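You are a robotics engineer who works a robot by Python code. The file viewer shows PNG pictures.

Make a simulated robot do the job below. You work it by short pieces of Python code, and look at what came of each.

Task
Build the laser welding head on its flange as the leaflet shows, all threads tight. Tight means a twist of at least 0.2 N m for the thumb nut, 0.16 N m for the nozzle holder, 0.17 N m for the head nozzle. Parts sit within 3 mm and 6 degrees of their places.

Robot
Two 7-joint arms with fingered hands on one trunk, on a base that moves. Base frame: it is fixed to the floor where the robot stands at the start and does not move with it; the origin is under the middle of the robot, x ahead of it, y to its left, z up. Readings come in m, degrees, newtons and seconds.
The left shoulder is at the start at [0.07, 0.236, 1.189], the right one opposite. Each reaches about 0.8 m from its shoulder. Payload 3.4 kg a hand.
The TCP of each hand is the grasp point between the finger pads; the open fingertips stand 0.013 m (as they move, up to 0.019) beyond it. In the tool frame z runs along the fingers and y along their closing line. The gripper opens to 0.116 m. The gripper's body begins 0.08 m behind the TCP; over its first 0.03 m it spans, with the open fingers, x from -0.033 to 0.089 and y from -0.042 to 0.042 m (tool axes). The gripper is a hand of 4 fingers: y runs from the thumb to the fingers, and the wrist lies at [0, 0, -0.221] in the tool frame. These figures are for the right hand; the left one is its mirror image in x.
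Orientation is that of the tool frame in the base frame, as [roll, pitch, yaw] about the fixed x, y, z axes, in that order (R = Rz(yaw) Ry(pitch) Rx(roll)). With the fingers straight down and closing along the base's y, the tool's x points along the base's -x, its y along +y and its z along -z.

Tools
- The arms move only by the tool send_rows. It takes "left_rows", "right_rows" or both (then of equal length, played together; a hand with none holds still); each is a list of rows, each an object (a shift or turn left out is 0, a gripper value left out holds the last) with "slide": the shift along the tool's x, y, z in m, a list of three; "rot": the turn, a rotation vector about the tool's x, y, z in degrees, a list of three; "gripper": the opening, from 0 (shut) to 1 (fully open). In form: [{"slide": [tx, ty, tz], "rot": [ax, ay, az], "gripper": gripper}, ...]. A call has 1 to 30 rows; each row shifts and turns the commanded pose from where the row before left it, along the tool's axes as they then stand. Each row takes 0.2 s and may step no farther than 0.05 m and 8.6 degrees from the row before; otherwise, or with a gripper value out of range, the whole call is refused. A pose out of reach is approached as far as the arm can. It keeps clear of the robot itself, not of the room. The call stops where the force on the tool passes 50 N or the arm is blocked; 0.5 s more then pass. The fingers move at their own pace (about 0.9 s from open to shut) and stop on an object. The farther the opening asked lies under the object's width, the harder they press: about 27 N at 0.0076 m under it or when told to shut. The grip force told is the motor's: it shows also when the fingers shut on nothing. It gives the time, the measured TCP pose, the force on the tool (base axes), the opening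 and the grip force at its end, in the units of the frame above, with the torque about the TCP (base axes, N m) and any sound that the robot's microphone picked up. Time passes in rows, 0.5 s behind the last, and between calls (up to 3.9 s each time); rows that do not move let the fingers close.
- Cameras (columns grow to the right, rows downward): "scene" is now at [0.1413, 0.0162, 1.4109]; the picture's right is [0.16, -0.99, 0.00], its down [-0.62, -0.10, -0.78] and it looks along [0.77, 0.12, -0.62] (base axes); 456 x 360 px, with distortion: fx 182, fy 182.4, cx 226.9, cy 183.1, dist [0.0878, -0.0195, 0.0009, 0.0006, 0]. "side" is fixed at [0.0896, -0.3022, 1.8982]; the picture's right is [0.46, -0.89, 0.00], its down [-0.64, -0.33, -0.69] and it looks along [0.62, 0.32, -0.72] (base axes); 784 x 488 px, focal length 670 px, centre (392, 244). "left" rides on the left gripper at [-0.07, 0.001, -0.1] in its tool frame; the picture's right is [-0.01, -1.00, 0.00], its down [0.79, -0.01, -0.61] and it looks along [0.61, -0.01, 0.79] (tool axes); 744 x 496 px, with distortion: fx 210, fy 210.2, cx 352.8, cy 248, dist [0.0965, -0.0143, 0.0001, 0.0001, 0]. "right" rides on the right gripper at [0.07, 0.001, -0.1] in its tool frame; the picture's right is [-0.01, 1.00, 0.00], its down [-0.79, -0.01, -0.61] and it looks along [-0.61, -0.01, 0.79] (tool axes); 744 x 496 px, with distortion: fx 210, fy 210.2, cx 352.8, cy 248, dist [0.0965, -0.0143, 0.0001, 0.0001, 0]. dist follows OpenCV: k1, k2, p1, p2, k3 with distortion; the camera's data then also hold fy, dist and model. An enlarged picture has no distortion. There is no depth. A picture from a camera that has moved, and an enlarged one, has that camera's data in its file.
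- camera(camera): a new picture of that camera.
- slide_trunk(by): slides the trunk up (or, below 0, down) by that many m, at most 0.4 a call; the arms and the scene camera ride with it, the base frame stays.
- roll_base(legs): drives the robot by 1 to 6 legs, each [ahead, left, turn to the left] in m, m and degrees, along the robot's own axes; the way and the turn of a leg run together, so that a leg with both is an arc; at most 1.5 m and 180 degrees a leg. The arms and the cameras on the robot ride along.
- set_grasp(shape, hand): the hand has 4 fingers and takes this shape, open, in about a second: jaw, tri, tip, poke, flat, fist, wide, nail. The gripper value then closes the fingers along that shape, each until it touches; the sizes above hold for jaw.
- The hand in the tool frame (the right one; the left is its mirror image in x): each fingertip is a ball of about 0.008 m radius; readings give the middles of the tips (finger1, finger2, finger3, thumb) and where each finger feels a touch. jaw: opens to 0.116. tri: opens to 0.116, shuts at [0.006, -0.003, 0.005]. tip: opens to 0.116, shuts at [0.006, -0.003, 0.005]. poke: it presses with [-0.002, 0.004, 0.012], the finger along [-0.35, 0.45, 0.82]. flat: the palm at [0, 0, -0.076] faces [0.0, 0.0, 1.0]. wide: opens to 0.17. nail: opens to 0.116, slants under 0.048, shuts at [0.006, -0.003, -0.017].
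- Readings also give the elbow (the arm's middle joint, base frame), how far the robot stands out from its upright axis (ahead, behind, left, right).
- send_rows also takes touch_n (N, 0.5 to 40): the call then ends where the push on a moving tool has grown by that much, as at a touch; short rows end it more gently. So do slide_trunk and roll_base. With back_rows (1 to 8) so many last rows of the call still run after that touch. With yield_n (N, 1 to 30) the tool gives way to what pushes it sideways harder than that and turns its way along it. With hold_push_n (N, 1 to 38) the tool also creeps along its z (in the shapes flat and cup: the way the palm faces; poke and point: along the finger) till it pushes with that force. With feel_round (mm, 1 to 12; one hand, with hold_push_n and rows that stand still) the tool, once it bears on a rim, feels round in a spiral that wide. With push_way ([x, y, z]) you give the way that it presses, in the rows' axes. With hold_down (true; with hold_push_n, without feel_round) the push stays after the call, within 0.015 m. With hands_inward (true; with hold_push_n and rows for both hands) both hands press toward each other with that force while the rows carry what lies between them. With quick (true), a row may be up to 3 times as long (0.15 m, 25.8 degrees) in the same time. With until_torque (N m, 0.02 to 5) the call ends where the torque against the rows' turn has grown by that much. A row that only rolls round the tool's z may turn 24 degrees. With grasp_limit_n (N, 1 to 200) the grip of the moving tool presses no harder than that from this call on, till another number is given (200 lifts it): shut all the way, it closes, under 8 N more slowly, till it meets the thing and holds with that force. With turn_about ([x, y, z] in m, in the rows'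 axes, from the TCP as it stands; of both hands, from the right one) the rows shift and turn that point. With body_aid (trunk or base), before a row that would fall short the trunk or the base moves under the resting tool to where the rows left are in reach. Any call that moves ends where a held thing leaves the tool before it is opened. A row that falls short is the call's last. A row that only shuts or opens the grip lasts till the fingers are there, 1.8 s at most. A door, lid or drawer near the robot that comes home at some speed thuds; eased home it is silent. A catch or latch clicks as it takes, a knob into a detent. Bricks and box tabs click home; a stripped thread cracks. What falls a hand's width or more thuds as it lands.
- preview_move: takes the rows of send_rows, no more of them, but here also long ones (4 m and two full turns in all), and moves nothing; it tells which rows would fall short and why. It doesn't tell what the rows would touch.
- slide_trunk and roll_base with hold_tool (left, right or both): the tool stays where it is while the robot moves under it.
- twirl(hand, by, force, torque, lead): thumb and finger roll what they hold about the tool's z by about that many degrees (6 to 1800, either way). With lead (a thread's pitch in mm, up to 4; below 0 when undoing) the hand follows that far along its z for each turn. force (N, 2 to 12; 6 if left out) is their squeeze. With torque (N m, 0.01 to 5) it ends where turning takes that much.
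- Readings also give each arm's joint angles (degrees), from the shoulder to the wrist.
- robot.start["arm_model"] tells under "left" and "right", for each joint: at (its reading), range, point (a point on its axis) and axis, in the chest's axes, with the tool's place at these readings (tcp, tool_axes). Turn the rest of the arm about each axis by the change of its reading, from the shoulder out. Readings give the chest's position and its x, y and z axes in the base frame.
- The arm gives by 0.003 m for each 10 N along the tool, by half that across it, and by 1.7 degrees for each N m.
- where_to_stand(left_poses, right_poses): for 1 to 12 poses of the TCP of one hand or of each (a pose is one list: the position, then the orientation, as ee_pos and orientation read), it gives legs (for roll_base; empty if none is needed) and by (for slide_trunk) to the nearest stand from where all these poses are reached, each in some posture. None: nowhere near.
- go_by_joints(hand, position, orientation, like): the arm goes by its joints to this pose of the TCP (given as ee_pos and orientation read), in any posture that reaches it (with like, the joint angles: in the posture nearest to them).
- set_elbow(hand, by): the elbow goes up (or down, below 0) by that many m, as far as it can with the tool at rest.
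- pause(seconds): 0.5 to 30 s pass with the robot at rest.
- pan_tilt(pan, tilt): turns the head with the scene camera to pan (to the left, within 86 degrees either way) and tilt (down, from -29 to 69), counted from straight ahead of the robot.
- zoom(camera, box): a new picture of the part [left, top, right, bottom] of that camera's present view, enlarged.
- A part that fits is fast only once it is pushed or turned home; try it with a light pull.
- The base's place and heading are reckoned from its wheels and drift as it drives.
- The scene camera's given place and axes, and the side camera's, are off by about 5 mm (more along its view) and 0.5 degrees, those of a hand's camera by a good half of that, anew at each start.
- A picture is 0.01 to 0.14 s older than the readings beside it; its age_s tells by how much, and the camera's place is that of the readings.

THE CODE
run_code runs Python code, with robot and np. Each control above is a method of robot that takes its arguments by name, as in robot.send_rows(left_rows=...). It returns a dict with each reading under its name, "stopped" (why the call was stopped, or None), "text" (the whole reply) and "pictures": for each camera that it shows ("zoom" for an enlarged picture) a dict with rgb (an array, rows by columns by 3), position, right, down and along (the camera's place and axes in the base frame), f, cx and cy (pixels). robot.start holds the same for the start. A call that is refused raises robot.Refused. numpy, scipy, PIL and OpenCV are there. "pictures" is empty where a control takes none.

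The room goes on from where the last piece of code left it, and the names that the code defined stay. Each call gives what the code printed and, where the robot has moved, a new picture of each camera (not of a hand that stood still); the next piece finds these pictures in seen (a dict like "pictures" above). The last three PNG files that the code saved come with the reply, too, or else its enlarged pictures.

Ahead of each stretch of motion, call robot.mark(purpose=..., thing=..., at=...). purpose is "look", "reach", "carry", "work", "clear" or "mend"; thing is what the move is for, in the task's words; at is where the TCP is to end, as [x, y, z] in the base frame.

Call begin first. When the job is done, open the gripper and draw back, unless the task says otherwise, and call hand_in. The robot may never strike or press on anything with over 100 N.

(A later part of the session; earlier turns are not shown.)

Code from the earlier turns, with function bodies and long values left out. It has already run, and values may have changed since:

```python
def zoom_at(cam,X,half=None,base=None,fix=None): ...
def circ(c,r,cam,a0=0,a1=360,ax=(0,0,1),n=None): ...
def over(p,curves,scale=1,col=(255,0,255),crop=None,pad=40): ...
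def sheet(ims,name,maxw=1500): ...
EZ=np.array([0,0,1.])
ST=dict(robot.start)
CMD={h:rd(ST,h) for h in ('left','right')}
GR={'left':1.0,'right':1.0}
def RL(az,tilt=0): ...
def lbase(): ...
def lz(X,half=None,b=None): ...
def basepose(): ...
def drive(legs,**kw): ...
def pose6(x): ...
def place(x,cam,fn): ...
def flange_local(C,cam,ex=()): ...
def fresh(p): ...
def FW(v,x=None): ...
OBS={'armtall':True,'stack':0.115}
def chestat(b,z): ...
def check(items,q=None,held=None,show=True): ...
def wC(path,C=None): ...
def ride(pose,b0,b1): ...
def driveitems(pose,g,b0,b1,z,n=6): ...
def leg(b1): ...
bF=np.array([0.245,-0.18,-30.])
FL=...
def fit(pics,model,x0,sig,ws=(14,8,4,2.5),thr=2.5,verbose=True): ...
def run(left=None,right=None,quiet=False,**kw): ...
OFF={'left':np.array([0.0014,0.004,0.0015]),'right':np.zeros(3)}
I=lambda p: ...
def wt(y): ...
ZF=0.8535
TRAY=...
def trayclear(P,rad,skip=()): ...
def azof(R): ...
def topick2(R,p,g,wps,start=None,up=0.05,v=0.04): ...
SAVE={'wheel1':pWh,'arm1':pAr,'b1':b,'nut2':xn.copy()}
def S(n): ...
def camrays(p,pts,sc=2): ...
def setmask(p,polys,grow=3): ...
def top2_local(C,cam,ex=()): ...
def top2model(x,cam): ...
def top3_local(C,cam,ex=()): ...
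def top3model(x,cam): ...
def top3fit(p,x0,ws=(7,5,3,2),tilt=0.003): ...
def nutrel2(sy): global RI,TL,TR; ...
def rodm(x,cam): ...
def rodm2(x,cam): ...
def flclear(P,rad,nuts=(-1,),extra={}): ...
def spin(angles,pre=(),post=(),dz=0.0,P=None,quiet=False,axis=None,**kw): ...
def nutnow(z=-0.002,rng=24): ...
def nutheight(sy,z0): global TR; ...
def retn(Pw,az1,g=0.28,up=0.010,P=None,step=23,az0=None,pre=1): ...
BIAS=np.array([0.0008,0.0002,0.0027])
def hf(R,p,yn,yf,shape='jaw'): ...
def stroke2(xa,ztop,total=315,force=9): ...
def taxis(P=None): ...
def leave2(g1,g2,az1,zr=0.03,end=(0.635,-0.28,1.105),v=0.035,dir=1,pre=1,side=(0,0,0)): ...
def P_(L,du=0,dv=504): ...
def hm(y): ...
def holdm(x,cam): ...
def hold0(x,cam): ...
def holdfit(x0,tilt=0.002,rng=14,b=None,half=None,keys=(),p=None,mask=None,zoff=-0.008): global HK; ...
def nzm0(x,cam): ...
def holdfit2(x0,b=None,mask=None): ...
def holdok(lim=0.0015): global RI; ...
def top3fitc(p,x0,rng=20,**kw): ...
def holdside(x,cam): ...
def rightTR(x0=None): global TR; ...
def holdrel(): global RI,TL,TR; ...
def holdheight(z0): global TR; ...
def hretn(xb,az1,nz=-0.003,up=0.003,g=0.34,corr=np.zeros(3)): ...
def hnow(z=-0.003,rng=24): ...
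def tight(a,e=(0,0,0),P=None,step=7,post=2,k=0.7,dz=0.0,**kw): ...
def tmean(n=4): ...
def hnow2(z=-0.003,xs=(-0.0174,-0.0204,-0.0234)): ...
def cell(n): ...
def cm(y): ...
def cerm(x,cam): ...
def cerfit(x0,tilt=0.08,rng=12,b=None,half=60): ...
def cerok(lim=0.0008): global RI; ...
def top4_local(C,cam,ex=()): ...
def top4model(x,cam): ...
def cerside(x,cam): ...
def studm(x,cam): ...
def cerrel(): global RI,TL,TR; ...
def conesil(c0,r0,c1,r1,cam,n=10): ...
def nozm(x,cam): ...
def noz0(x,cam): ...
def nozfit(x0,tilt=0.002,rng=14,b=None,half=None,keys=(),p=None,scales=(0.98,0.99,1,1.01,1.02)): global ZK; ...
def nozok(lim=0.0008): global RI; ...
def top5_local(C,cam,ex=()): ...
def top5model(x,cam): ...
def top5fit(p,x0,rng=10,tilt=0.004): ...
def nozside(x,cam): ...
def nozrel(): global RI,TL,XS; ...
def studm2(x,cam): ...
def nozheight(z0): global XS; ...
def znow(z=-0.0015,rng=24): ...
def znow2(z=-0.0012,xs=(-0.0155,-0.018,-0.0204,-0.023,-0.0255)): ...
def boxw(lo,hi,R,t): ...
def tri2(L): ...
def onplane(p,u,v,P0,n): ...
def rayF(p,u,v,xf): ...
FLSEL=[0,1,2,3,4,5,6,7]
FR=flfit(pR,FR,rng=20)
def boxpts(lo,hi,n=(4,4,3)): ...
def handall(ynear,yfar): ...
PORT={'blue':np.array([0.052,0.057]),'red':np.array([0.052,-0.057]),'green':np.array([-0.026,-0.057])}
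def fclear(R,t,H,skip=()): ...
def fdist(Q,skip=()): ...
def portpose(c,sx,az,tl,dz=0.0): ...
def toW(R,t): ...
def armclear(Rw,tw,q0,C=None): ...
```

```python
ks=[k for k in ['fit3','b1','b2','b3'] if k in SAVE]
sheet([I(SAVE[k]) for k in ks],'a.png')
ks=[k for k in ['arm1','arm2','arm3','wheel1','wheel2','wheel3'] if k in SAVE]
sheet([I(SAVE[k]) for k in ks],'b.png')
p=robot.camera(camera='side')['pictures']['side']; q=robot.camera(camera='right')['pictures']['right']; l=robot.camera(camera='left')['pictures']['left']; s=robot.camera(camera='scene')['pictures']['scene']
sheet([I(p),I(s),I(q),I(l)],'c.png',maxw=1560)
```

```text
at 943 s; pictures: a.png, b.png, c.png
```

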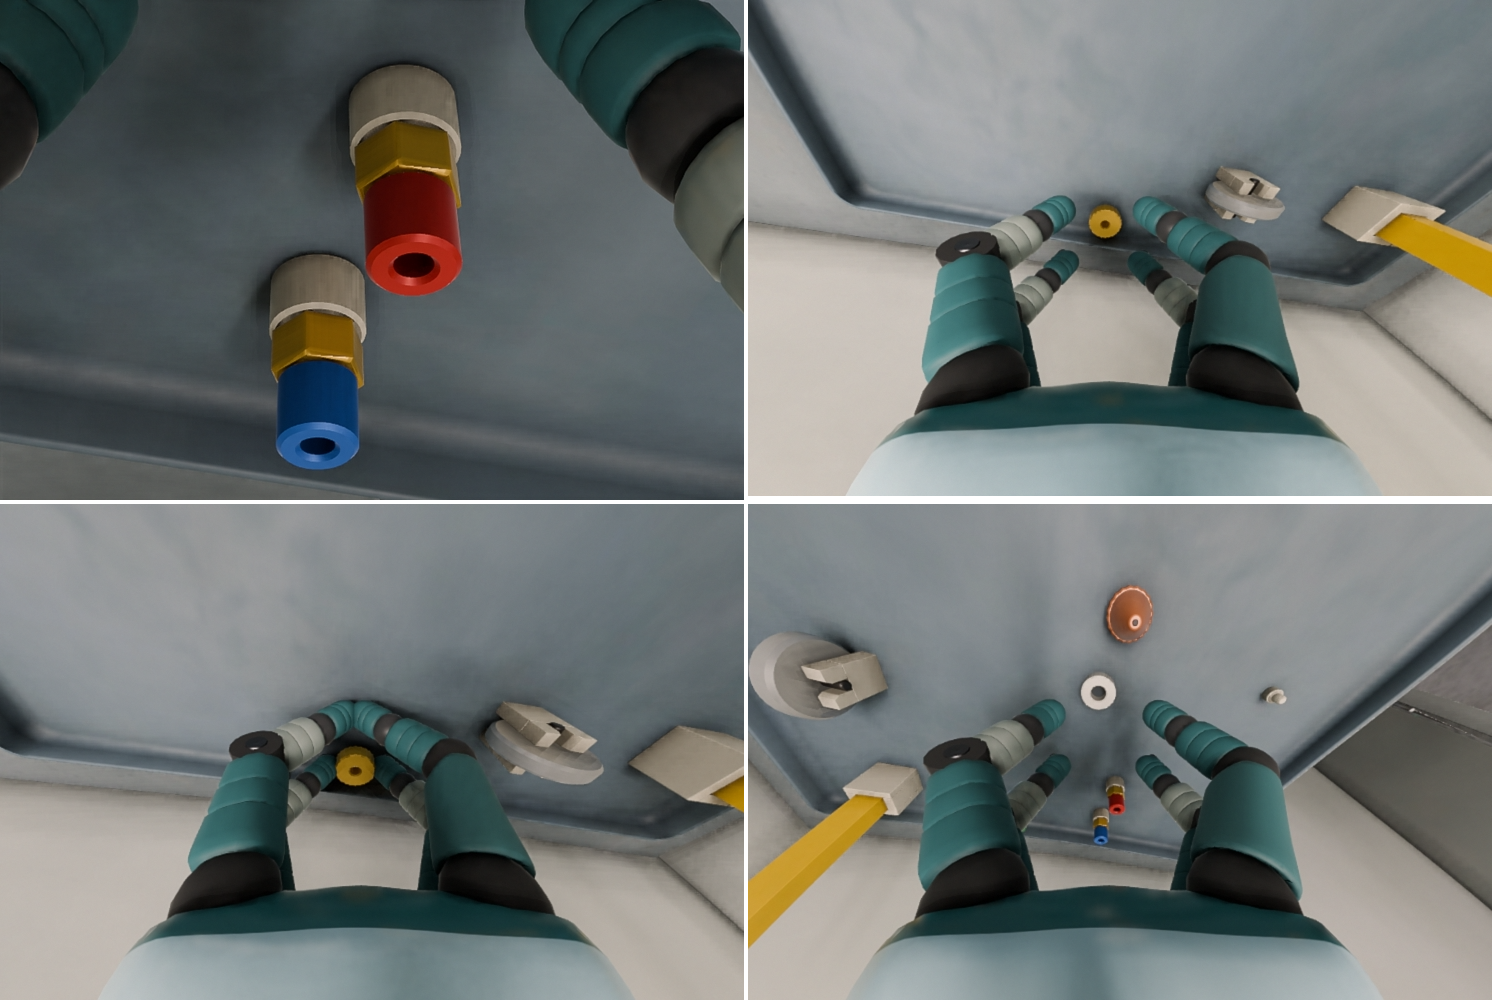

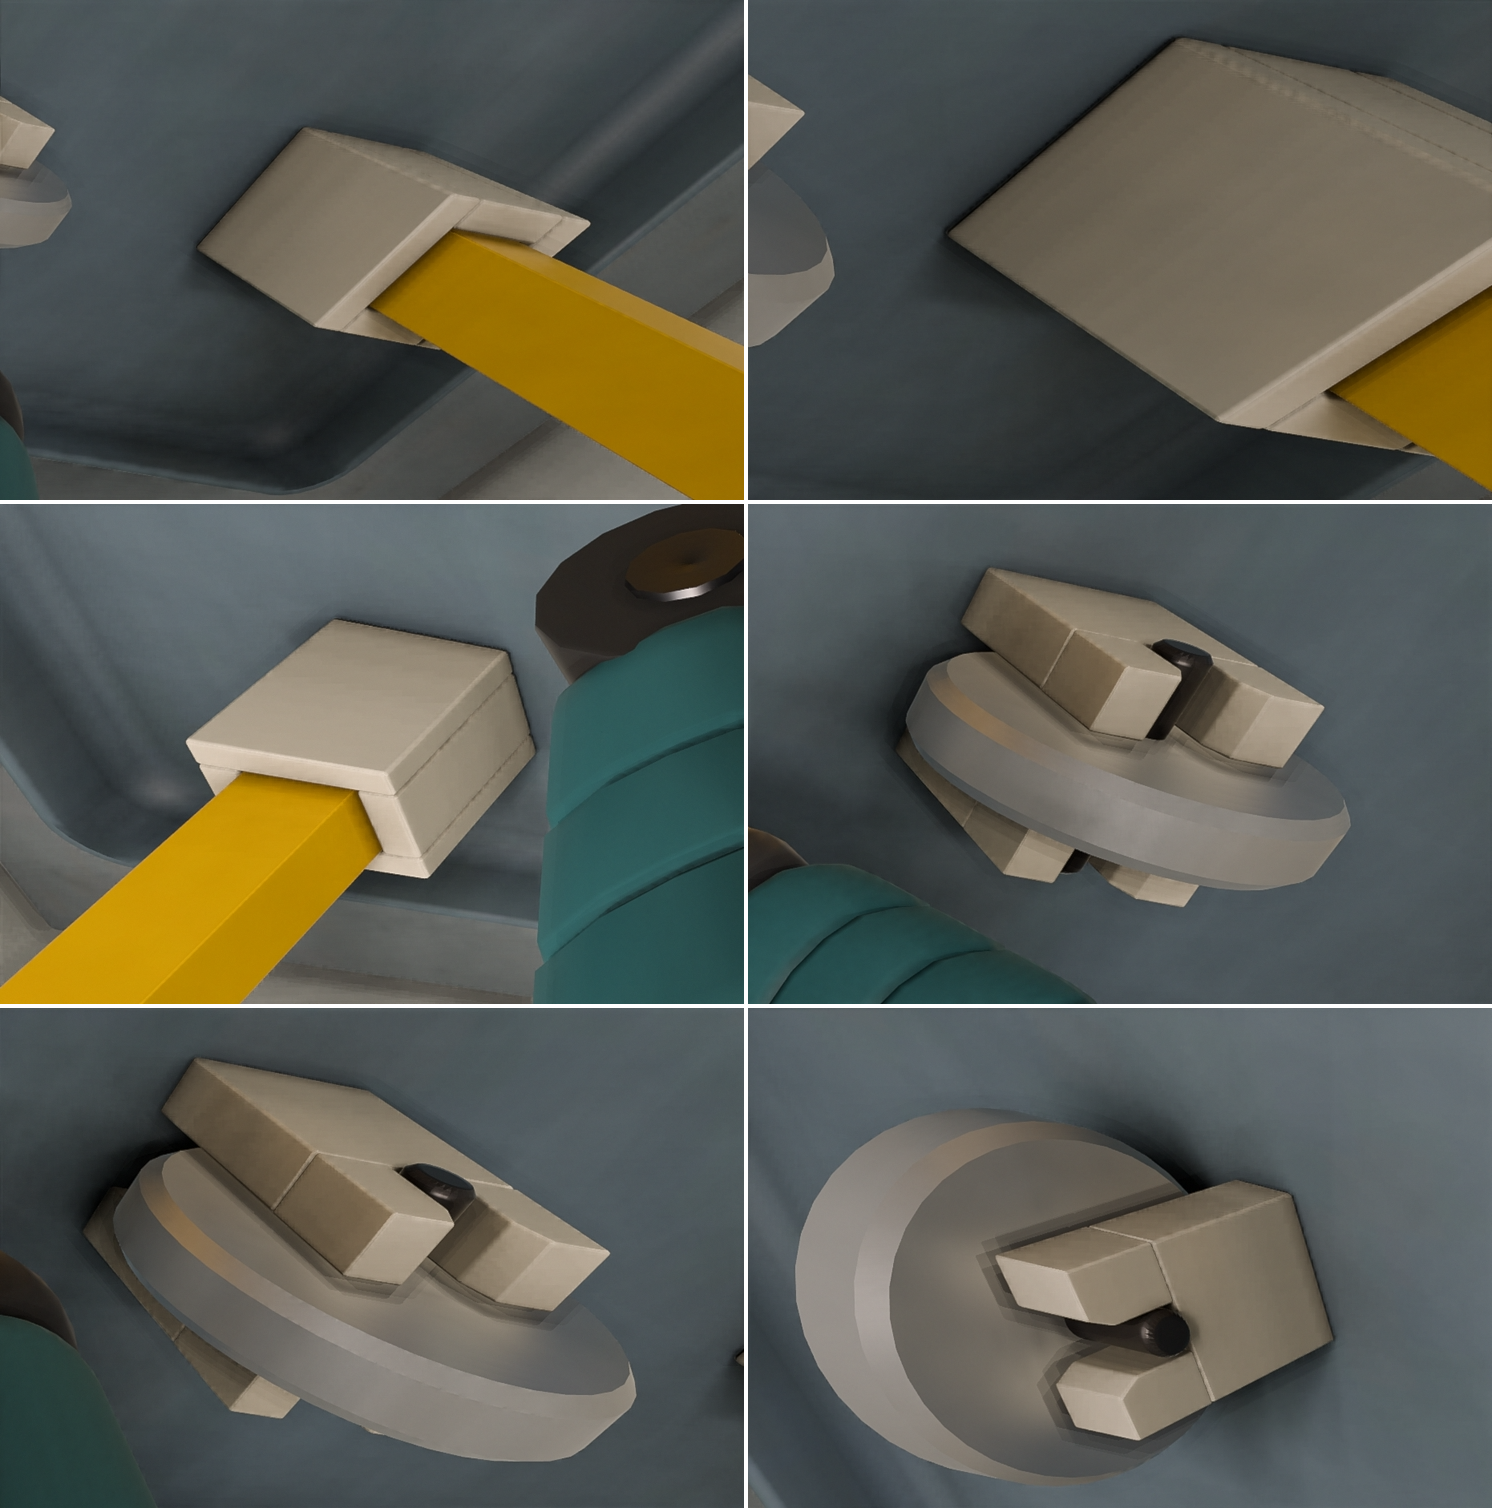

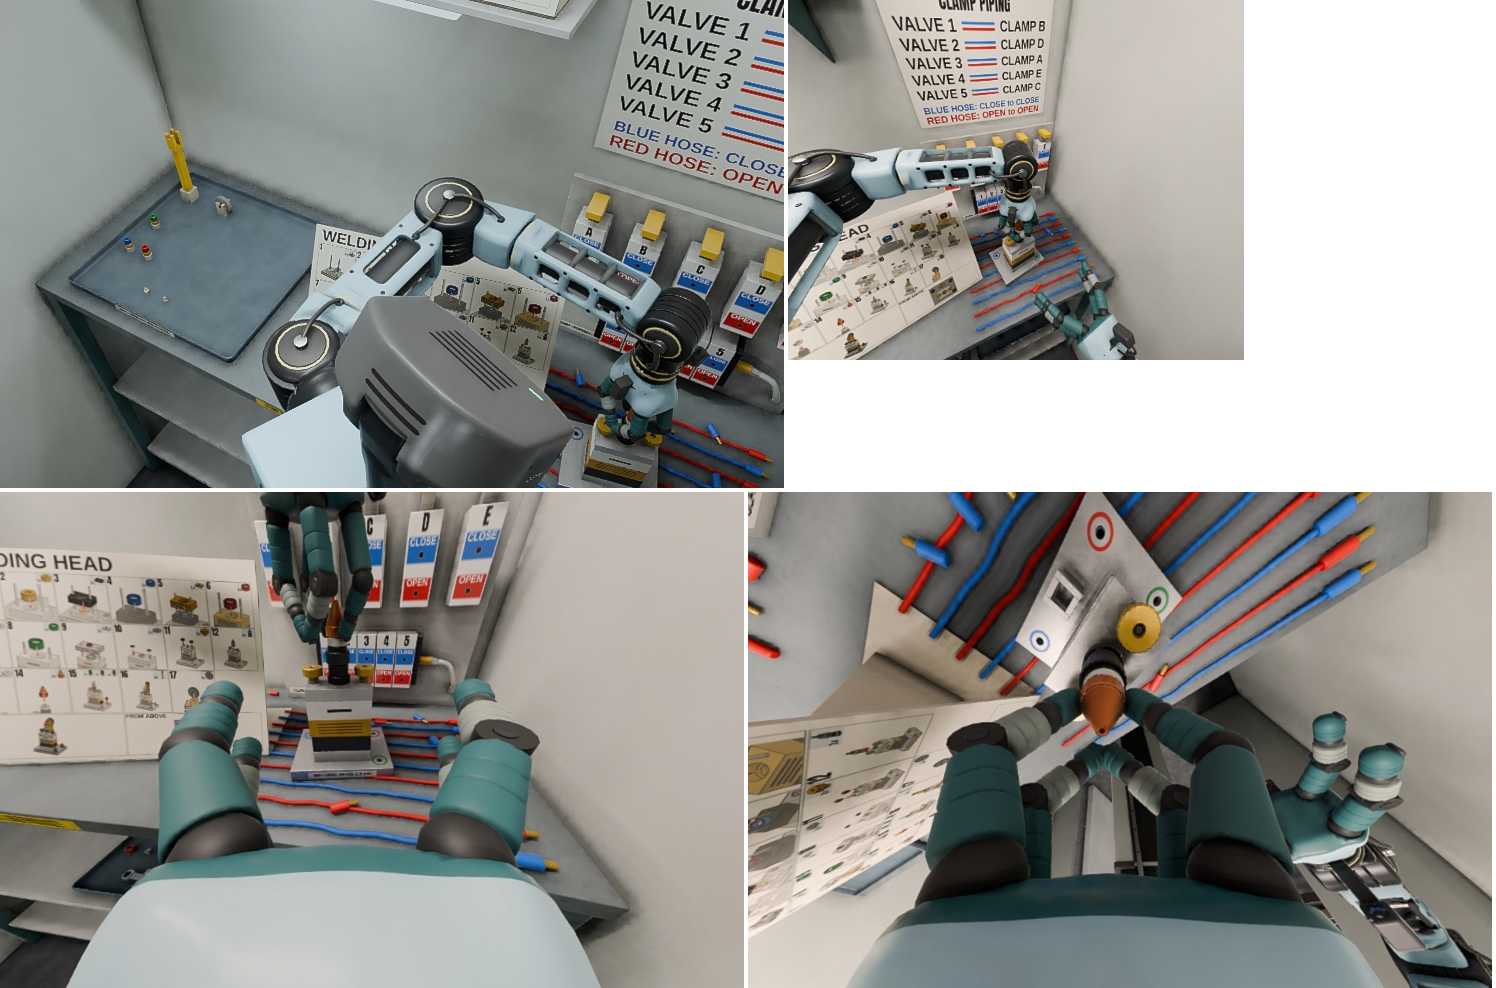

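```python
b=lbase()
zs=[lz(FW([0.052,-0.057,-0.02]),b=b),lz(FW([0.052,0.057,-0.02]),b=b),lz(FW([0.052,0.0,0.0]),b=b),lz(FW([-0.026,-0.057,-0.02]),b=b)]
SAVE['portr'],SAVE['portb'],SAVE['sock'],SAVE['portg']=zs
sheet([I(z) for z in zs],'a.png')
z1=robot.zoom(camera='right',box=[50,170,174,253])['pictures']['zoom']
z2=robot.zoom(camera='right',box=[0,195,124,278])['pictures']['zoom']
z3=robot.zoom(camera='scene',box=[80,240,156,300])['pictures']['zoom']
z4=robot.zoom(camera='scene',box=[125,255,201,315])['pictures']['zoom']
sheet([I(z1),I(z2),I(z3),I(z4)],'b.png')
```

```text
at 943 s; pictures: a.png, b.png
```

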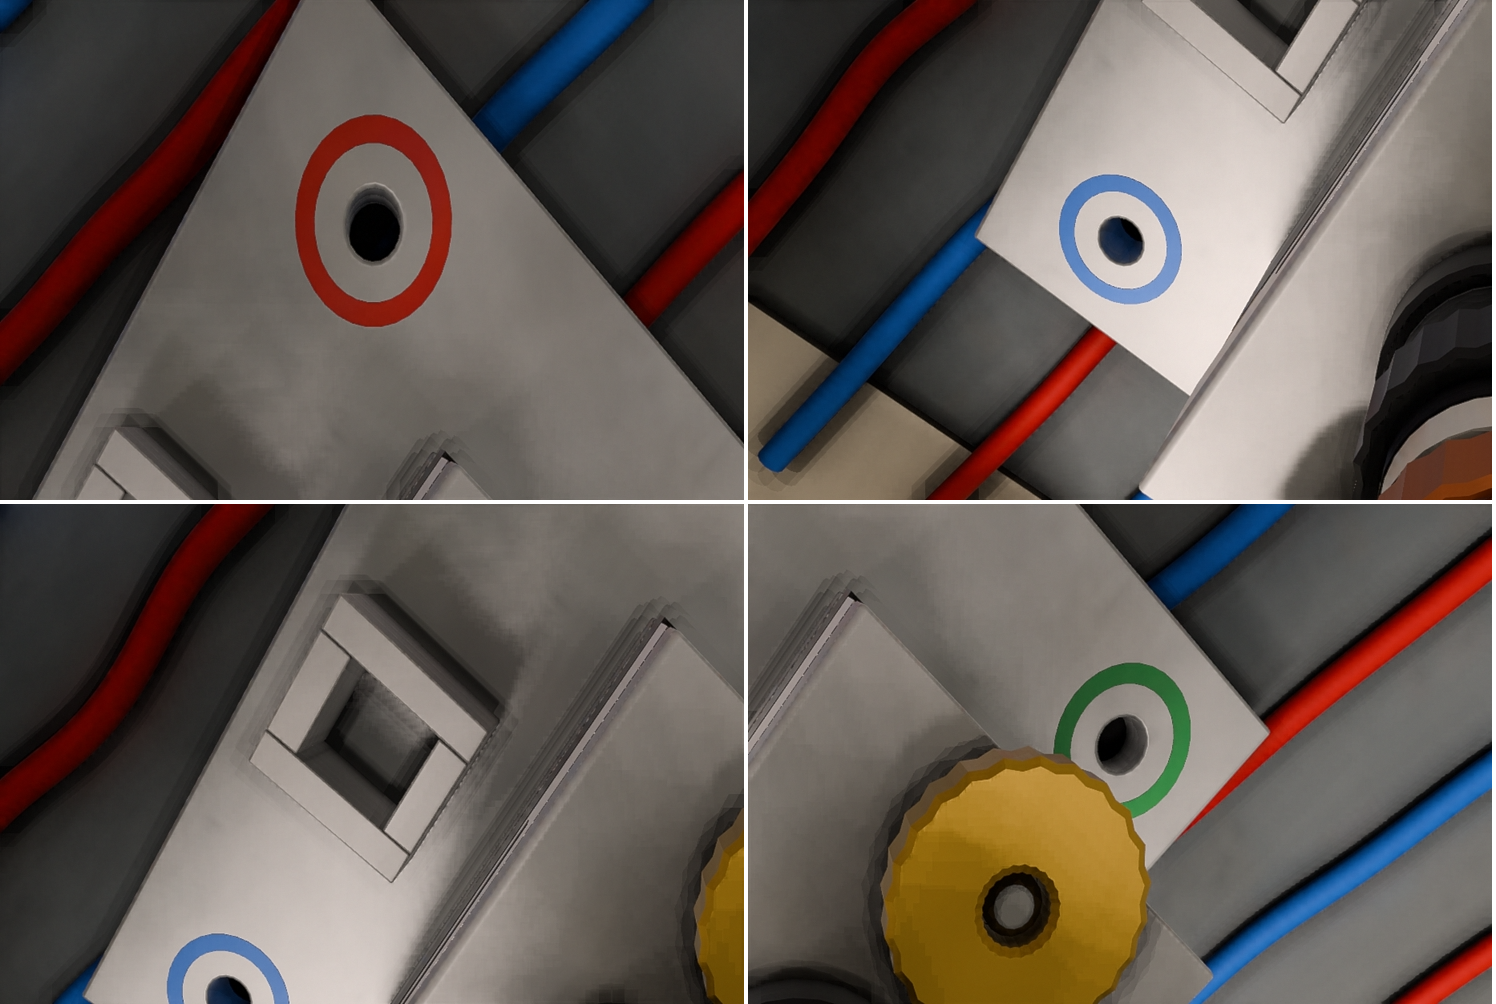

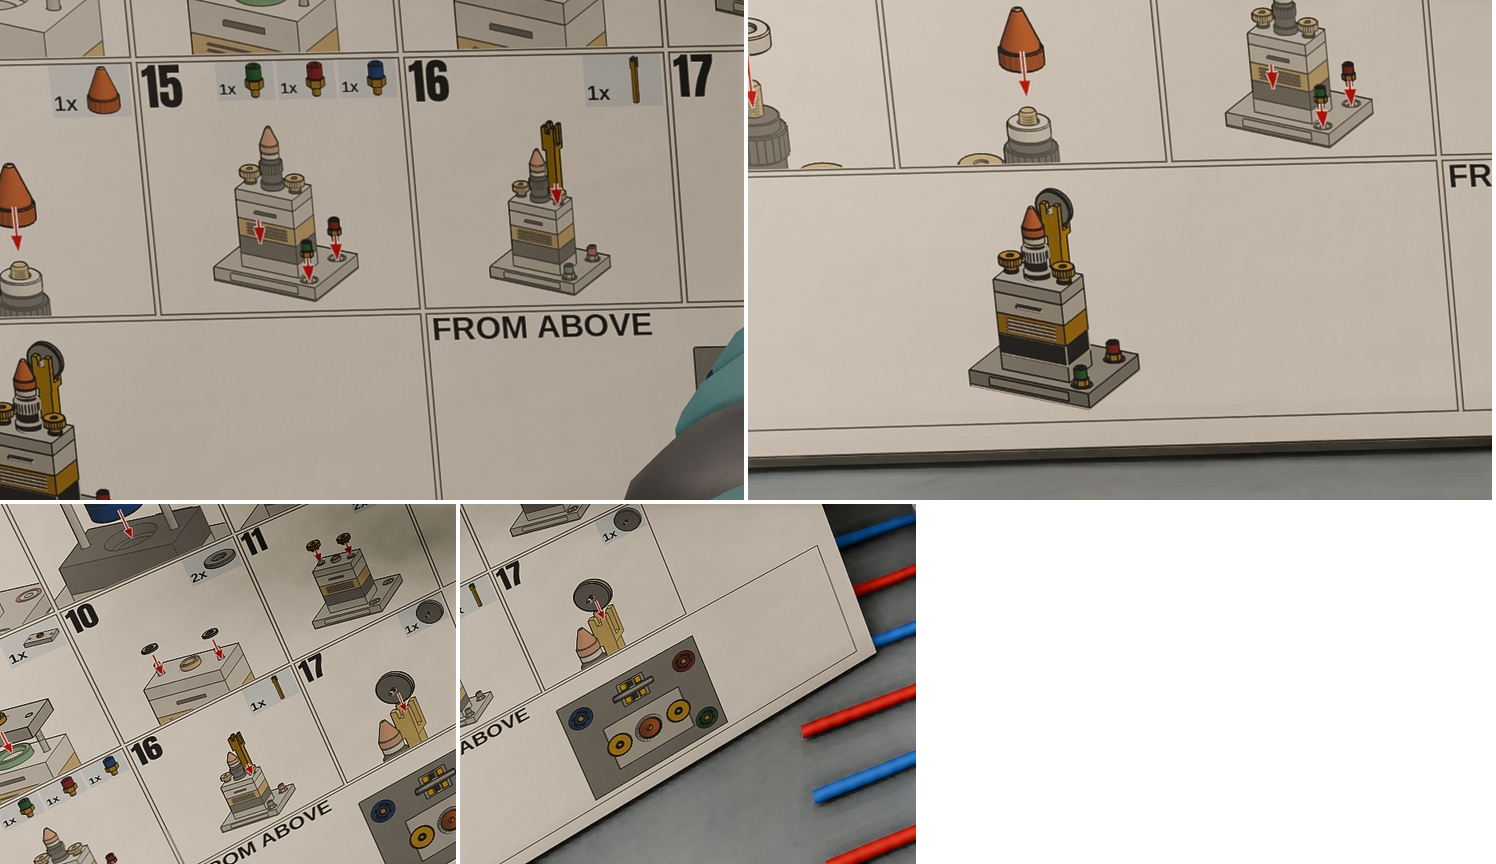

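```python
S('onplane'); S('flmodel'); S('fl_local') if 'fl_local' in globals() else None
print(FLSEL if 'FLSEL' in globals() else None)
for nm in ['top5_local','top5model','top3_local','place']:
    try: S(nm)
    except Exception as e: print(nm,e)
```

```text
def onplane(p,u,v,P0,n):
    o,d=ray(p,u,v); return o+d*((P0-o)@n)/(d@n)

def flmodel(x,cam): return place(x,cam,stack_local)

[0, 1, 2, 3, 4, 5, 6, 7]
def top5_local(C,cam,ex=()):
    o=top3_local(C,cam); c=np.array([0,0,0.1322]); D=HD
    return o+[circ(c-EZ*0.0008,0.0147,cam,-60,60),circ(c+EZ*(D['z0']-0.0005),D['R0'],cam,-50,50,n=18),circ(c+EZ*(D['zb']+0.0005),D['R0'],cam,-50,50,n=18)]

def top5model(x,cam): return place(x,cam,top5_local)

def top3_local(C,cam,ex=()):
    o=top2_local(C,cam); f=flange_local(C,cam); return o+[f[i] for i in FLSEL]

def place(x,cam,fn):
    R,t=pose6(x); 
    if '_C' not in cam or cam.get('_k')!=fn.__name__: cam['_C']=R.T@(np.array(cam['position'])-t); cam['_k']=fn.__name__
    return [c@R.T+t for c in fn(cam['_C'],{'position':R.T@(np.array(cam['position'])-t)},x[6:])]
at 943 s; pictures: none, as the robot has not moved
```

```python
S('flange_local')
def plate_local(C,cam,ex=()):
    f=flange_local(C,cam); return [f[i] for i in range(10)]
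def platemodel(x,cam): return place(x,cam,plate_local)
P4=[fresh(SAVE[k]) for k in ('portr','portb','sock','portg')]
x=fit(P4,platemodel,FL[:6],[.004,.004,.004,0.02,0.003,0.003],ws=(12,8,5,3,2),thr=2.0); print(x[:3]*1000,np.degrees(x[3:]))
XP=x
Rf,tf=pose6(x)
def loc(p,u,v,z): return Rf.T@(onplane(p,u,v,tf+Rf@np.array([0,0,z]),Rf@EZ)-tf)*1000
p=SAVE['sock']
for z in (0.006,0.004):
    print(z,[np.round(loc(p,u,v,z)[:2],1) for u,v in [(342,92),(499,223),(391,377),(250,258),(350,150),(439,237),(385,326),(297,248)]])
for k in ('portr','portb','portg'):
    p=SAVE[k]; c={'portr':'red','portb':'blue','portg':'green'}[k]
    def m(y,cam): return [circ(np.r_[y[:2],-0.02],y[2],{'position':Rf.T@(np.array(cam['position'])-tf)})@Rf.T+tf]
    y=fit([p],m,np.r_[PORT[c],0.0047],[0.001,0.001,0.001],ws=(5,3,2)); print(c,y*1000)
sheet([over(p,platemodel(x,p)) for p in P4],'a.png')
```

```text
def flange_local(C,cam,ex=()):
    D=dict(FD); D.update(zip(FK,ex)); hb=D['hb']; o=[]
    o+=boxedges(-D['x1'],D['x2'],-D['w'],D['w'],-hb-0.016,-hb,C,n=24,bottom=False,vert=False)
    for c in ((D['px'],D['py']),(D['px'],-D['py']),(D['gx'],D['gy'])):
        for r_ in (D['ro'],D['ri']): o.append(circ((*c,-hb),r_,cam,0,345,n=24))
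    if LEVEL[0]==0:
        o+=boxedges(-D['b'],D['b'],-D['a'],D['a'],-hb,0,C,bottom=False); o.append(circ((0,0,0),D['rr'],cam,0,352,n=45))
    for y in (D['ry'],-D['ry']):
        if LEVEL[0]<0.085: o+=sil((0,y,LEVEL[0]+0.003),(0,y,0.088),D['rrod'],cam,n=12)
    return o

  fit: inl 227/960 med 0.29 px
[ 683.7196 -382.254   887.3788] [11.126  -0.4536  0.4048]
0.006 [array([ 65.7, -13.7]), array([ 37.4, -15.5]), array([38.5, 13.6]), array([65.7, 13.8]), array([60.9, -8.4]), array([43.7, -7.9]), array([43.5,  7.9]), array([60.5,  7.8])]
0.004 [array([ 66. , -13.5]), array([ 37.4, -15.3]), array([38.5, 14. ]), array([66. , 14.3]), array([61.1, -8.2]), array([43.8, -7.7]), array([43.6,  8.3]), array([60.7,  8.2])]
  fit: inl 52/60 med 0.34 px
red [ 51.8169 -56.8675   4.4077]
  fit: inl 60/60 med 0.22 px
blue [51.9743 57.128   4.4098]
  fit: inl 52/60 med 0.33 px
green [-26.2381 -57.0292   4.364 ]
at 943 s; pictures: a.png
```

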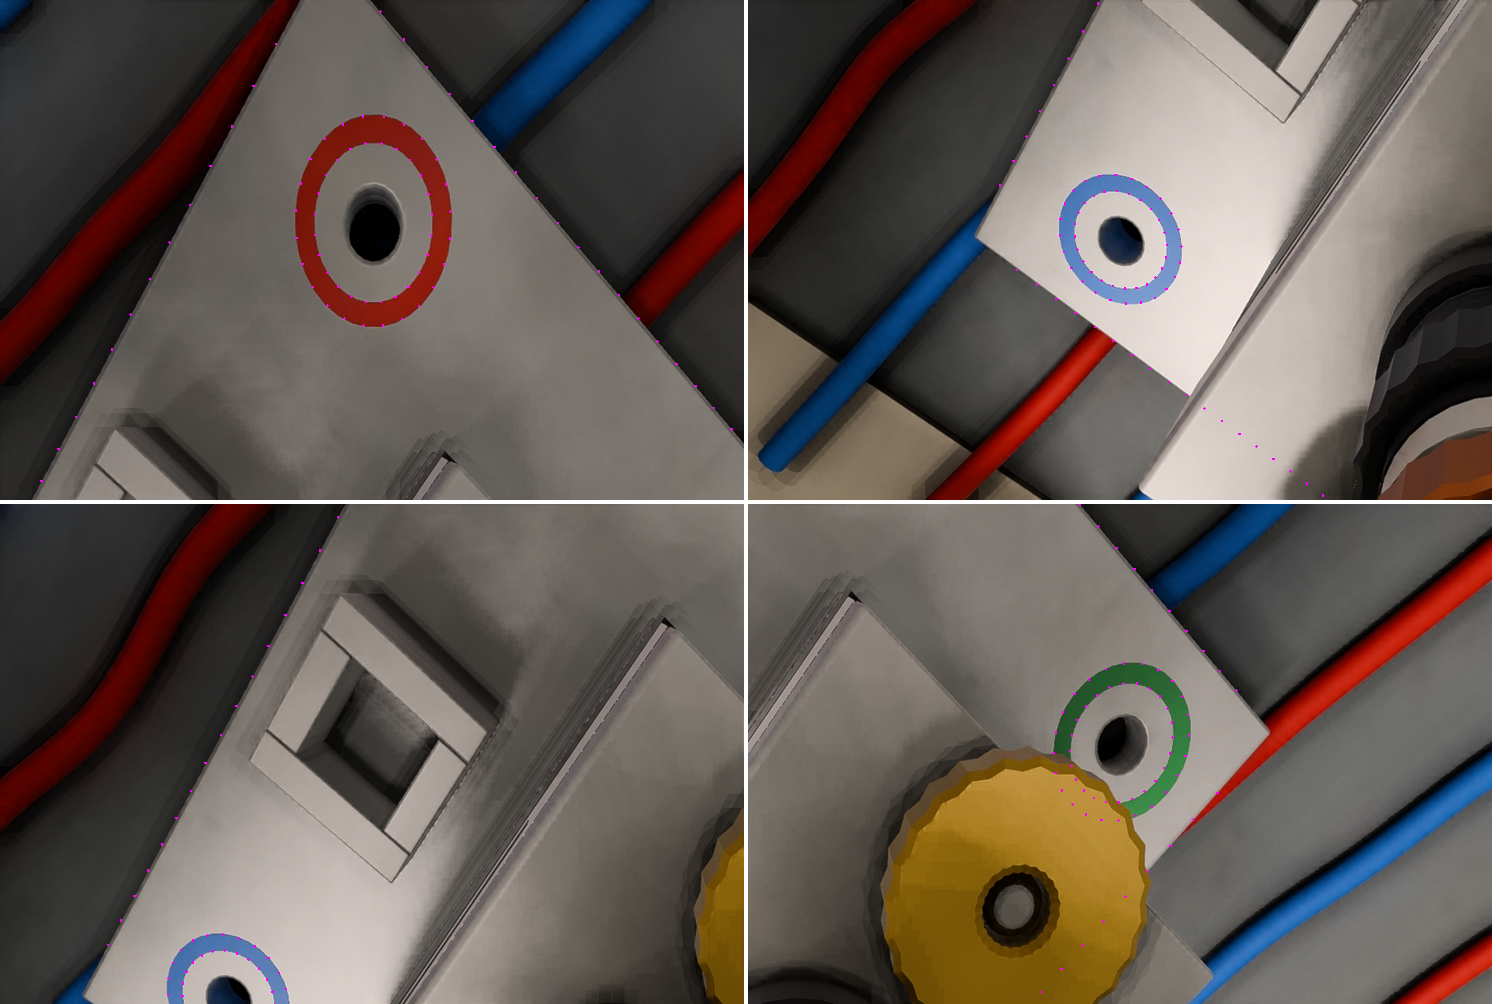

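```python
print(basepose(),ST['stands out'],ST['chest position'],ST['right_ee_pos'],ST['right_orientation'],ST['right_elbow'],ST['right_joint angles'],ST['trunk travel left (down, up)'])
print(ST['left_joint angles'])
S('armpts')
def rightpts(C):
    q=np.array(ST['right_joint angles'],float)
    R,t=CMD['right']; R2,t2=ride((R,t),basepose(),np.r_[C[1][:2],np.degrees(np.arctan2(C[0][1,0],C[0][0,0]))])
    el=ride((np.eye(3),np.array(ST['right_elbow'])),basepose(),np.r_[C[1][:2],np.degrees(np.arctan2(C[0][1,0],C[0][0,0]))])[1]
    return t2,t2-R2[:,2]*0.221,el
for b in ([0.245,-0.18,-30],[0.245,-0.22,-30],[0.26,-0.22,-30],[0.245,-0.24,-30],[0.27,-0.2,-35],[0.245,-0.22,-25]):
    C=chestat(np.array(b,float),ST['chest position'][2]); print(b,[np.round(a,3) for a in rightpts(C)])
    for c,az,tl in (('blue',-5,-5),('red',-75,-10),('green',-100,-15)):
        R,t=portpose(c,1,az,tl); Rw,tw=toW(R,t); q0=np.array(ST['left_joint angles'],float); q0[6]=az+11
        q,e,d=armclear(Rw,tw,q0,C); print('   ',c,np.round(q),round(e,1),d)
```

```text
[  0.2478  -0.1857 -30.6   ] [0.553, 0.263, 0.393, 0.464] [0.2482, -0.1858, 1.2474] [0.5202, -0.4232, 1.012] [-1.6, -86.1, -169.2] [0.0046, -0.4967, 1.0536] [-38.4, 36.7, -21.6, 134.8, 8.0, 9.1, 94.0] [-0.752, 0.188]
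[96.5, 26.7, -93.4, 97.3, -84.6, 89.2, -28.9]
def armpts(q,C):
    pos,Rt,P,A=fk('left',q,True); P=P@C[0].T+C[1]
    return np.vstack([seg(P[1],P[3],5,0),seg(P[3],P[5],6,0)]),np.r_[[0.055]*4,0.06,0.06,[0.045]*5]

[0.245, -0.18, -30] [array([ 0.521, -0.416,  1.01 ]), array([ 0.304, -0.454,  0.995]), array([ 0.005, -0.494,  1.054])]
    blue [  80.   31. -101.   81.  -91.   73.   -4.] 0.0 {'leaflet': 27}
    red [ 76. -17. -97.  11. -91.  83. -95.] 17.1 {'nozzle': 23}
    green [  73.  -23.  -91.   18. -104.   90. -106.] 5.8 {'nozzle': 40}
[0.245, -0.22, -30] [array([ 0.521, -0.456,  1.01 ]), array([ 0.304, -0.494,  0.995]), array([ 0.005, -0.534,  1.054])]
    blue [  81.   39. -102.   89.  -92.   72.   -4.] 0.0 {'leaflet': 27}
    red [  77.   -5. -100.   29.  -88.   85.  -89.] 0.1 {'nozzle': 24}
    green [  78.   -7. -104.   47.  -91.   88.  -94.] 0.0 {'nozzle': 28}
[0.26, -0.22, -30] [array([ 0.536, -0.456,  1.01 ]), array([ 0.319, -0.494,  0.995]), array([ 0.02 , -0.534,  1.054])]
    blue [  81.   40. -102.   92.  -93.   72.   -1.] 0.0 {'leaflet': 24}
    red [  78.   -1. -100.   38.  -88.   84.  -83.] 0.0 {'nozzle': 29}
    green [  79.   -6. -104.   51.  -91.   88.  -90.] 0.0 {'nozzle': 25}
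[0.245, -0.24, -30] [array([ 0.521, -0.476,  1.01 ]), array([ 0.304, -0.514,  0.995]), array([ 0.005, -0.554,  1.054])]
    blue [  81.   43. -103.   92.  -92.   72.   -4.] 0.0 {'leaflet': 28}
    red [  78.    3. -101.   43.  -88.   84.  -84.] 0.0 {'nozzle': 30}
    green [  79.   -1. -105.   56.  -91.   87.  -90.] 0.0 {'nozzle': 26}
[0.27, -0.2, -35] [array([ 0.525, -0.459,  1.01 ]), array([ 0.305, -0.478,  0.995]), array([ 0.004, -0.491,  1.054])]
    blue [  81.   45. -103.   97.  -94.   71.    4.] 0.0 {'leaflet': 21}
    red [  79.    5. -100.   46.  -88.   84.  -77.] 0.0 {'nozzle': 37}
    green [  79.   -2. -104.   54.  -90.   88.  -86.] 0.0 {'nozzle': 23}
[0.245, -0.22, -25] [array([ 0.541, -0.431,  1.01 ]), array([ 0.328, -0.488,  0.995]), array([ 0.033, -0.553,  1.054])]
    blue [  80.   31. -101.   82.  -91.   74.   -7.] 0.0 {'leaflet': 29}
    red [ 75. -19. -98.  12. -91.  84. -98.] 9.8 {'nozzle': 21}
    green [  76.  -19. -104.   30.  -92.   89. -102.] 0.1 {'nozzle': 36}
at 943 s; pictures: none, as the robot has not moved
```

```python
OBS['stack']=0.183; TRAY.pop('nozzle',None)
bF2=np.array([0.25,-0.215,-35.]); bT=np.array([0.245,0.17,-30.])
print(CMD['left'][1],azof(CMD['left'][0]),GR)
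pa=leave2(0.30,0.30,-75,zr=0.05,pre=2)
q=check(wC(pa[4:]))
b0=basepose(); zc=ST['chest position'][2]
endp=(pa[-1][0],pa[-1][1])
q=check(driveitems(endp,0.3,b0,bT,zc),q)
st=ride(endp,b0,bT)
Rg=RL(-89,-15); cg=np.r_[TRAY['fitg'],ZF+0.0295]
pg=cg-Rg@np.array([0.0178,0,0.0045])+BIAS@Rg.T*0
pb=topick2((-89,Rg),pg+EZ*0.03,0.27,[[0.62,0.19,1.12],[0.69,0.42,1.06]],start=st,up=0.04)
q=check(wC(pb,chestat(bT,zc)),q)
q=check([(Rg,pg,0.27,chestat(bT,zc))],q)
print(pg,{k:round(v*1000) for k,v in trayclear(*hf(Rg,pg,[0.008,0.024],[0.0135,0.024]),skip=('fitg',)).items()})
```

```text
[ 0.6696 -0.3681  1.0433] -40.00000000000001 {'left': 0.0, 'right': 1.0}
n 7 ik err 0.0 dq 6 qmin [100.  27. -90.  97. -81.  93. -58.] qmax [100.  44. -86. 119. -78.  96. -32.] end [100.  44. -86. 119. -78.  96. -58.] 
   {'hand-stack': (0.008, 0)}
n 6 ik err 0.0 dq 0 qmin [100.  43. -86. 119. -78.  96. -58.] qmax [100.  43. -86. 119. -78.  96. -58.] end [100.  43. -86. 119. -78.  96. -58.] 
   {'hand-stack': (0.05, 0)}
n 20 ik err 0.0 dq 10 qmin [  88.   46. -110.   86. -104.   71. -166.] qmax [103. 120. -82. 142. -72. 101. -59.] end [  88.  108. -110.   86. -103.   71. -165.] 
   {'hand-bench': (0.042, 19), 'hand-yellowarm': (0.039, 19)}
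n 1 ik err 0.0 dq 6 qmin [  87.  104. -116.   83. -102.   65. -164.] qmax [  87.  104. -116.   83. -102.   65. -164.] end [  87.  104. -116.   83. -102.   65. -164.] 
   {'hand-bench': (0.012, 0), 'hand-yellowarm': (0.039, 0)}
[0.7868 0.6464 0.8827] {'fitb': 32, 'fitr': 23, 'wheel': 51, 'arm': 24, 'floor': 13, 'wallB': 156, 'wallL': 92, 'rimB': 122, 'rimL': 29, 'rimF': 147}
at 943 s; pictures: none, as the robot has not moved
```

```python
Rg=RL(-72,-15); pg=cg-Rg@np.array([0.0178,0,0.0045])
print({k:round(v*1000) for k,v in trayclear(*hf(Rg,pg,[0.008,0.024],[0.0135,0.024]),skip=('fitg',)).items()})
pa=leave2(0.30,0.28,-52,zr=0.05,pre=2)
robot.mark(purpose='clear',thing='head nozzle',at=[float(a) for a in pa[-1][1]])
r=run(left=pa)
zl=zoom_at('right',FW([0,0,0.12],FR),half=62)
sheet([I(zl)],'a.png')
```

```text
{'fitb': 39, 'fitr': 37, 'wheel': 57, 'arm': 16, 'floor': 13, 'wallB': 143, 'wallL': 87, 'rimB': 111, 'rimL': 22, 'rimF': 155}
t 945.9 stopped None
  left [ 0.6357 -0.2786  1.1095] err [0.7 1.4 4.5] [ 0.11 -0.3  -0.1 ] F [-0.1, 0.7, -0.3] T [0.01, -0.01, 0.02] gap 0.0329 0.1 
   q [101.7, 43.2, -86.1, 119.0, -77.1, 96.5, -34.6] elb [0.697, 0.0171, 1.2921] chest z 1.2451
  > left joints allow a turn about the tool's z of: [140.0, -210.0]
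at 946 s; pictures: scene, left, side, a.png
```

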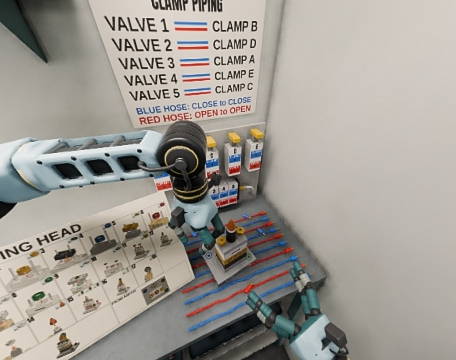

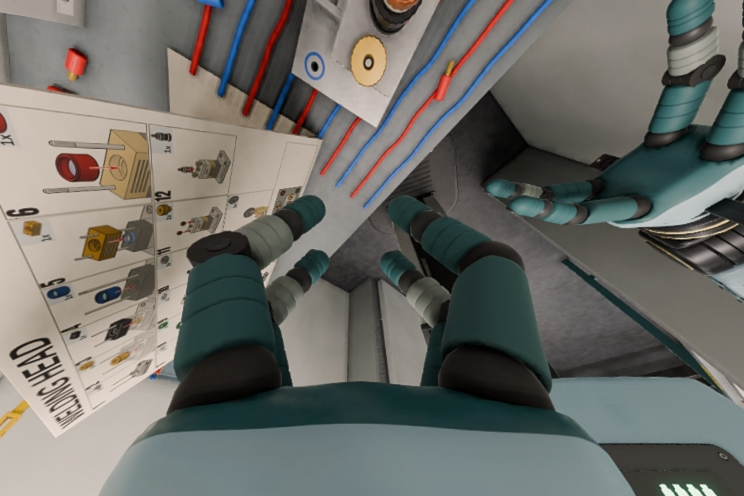

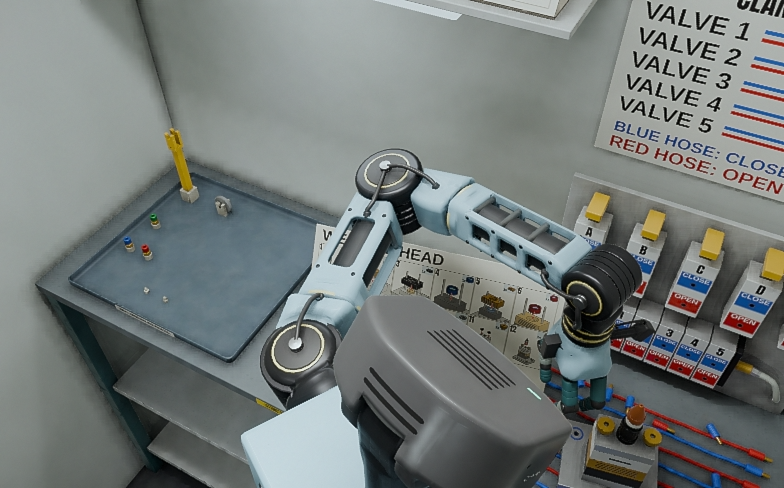

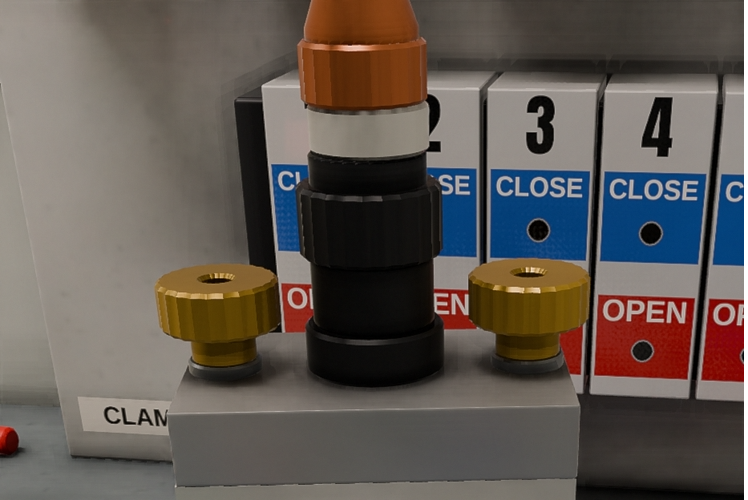

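```python
robot.mark(purpose='reach',thing='green fitting',at=[float(a) for a in pg])
drive([leg(bT)])
pb=topick2((-72,Rg),pg+EZ*0.03,0.27,[[0.62,0.19,1.12],[0.69,0.42,1.06]],up=0.04)
q=check(wC(pb))
r=run(left=pb)
b=lbase(); z=lz(np.r_[TRAY['fitg'],ZF+0.02],b=b)
sheet([I(b),I(z)],'a.png')
```

```text
t 948.3 stopped None
  left [0.6334 0.0751 1.1086] err [0. 0. 0.] [ 0.37 -0.47 -0.02] F [-0.2, -0.6, -0.2] T [0.02, 0.01, 0.0] gap 0.0329 0.1 
   q [101.7, 43.2, -86.1, 119.0, -77.1, 96.5, -34.5] elb [0.6907, 0.3719, 1.2915] chest z 1.2458
  base [0.2447, 0.1682, -29.8] out [0.476, 0.263, 0.462, 0.465] [0.2459, 0.1647, 1.2458] -30.13
n 20 ik err 0.0 dq 11 qmin [  87.   46. -110.   79. -101.   74. -153.] qmax [103. 120. -82. 142. -72. 101. -36.] end [  87.  103. -110.   79.  -99.   74. -153.] 
   {'hand-bench': (0.042, 19), 'hand-yellowarm': (0.027, 19)}
t 953.7 stopped None
  left [0.7948 0.6505 0.9159] err [2.6 3.2 3.2] [ 0.21 -0.34 -0.  ] F [0.4, 0.1, -0.8] T [0.0, 0.0, -0.01] gap 0.0317 0.0 
   q [85.5, 104.0, -107.3, 80.4, -99.6, 75.0, -152.1] elb [0.5254, 0.5947, 1.2358] chest z 1.2423
  > left joints allow a turn about the tool's z of: [20.0, -320.0]
at 954 s; pictures: scene, right, left, side, a.png
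```

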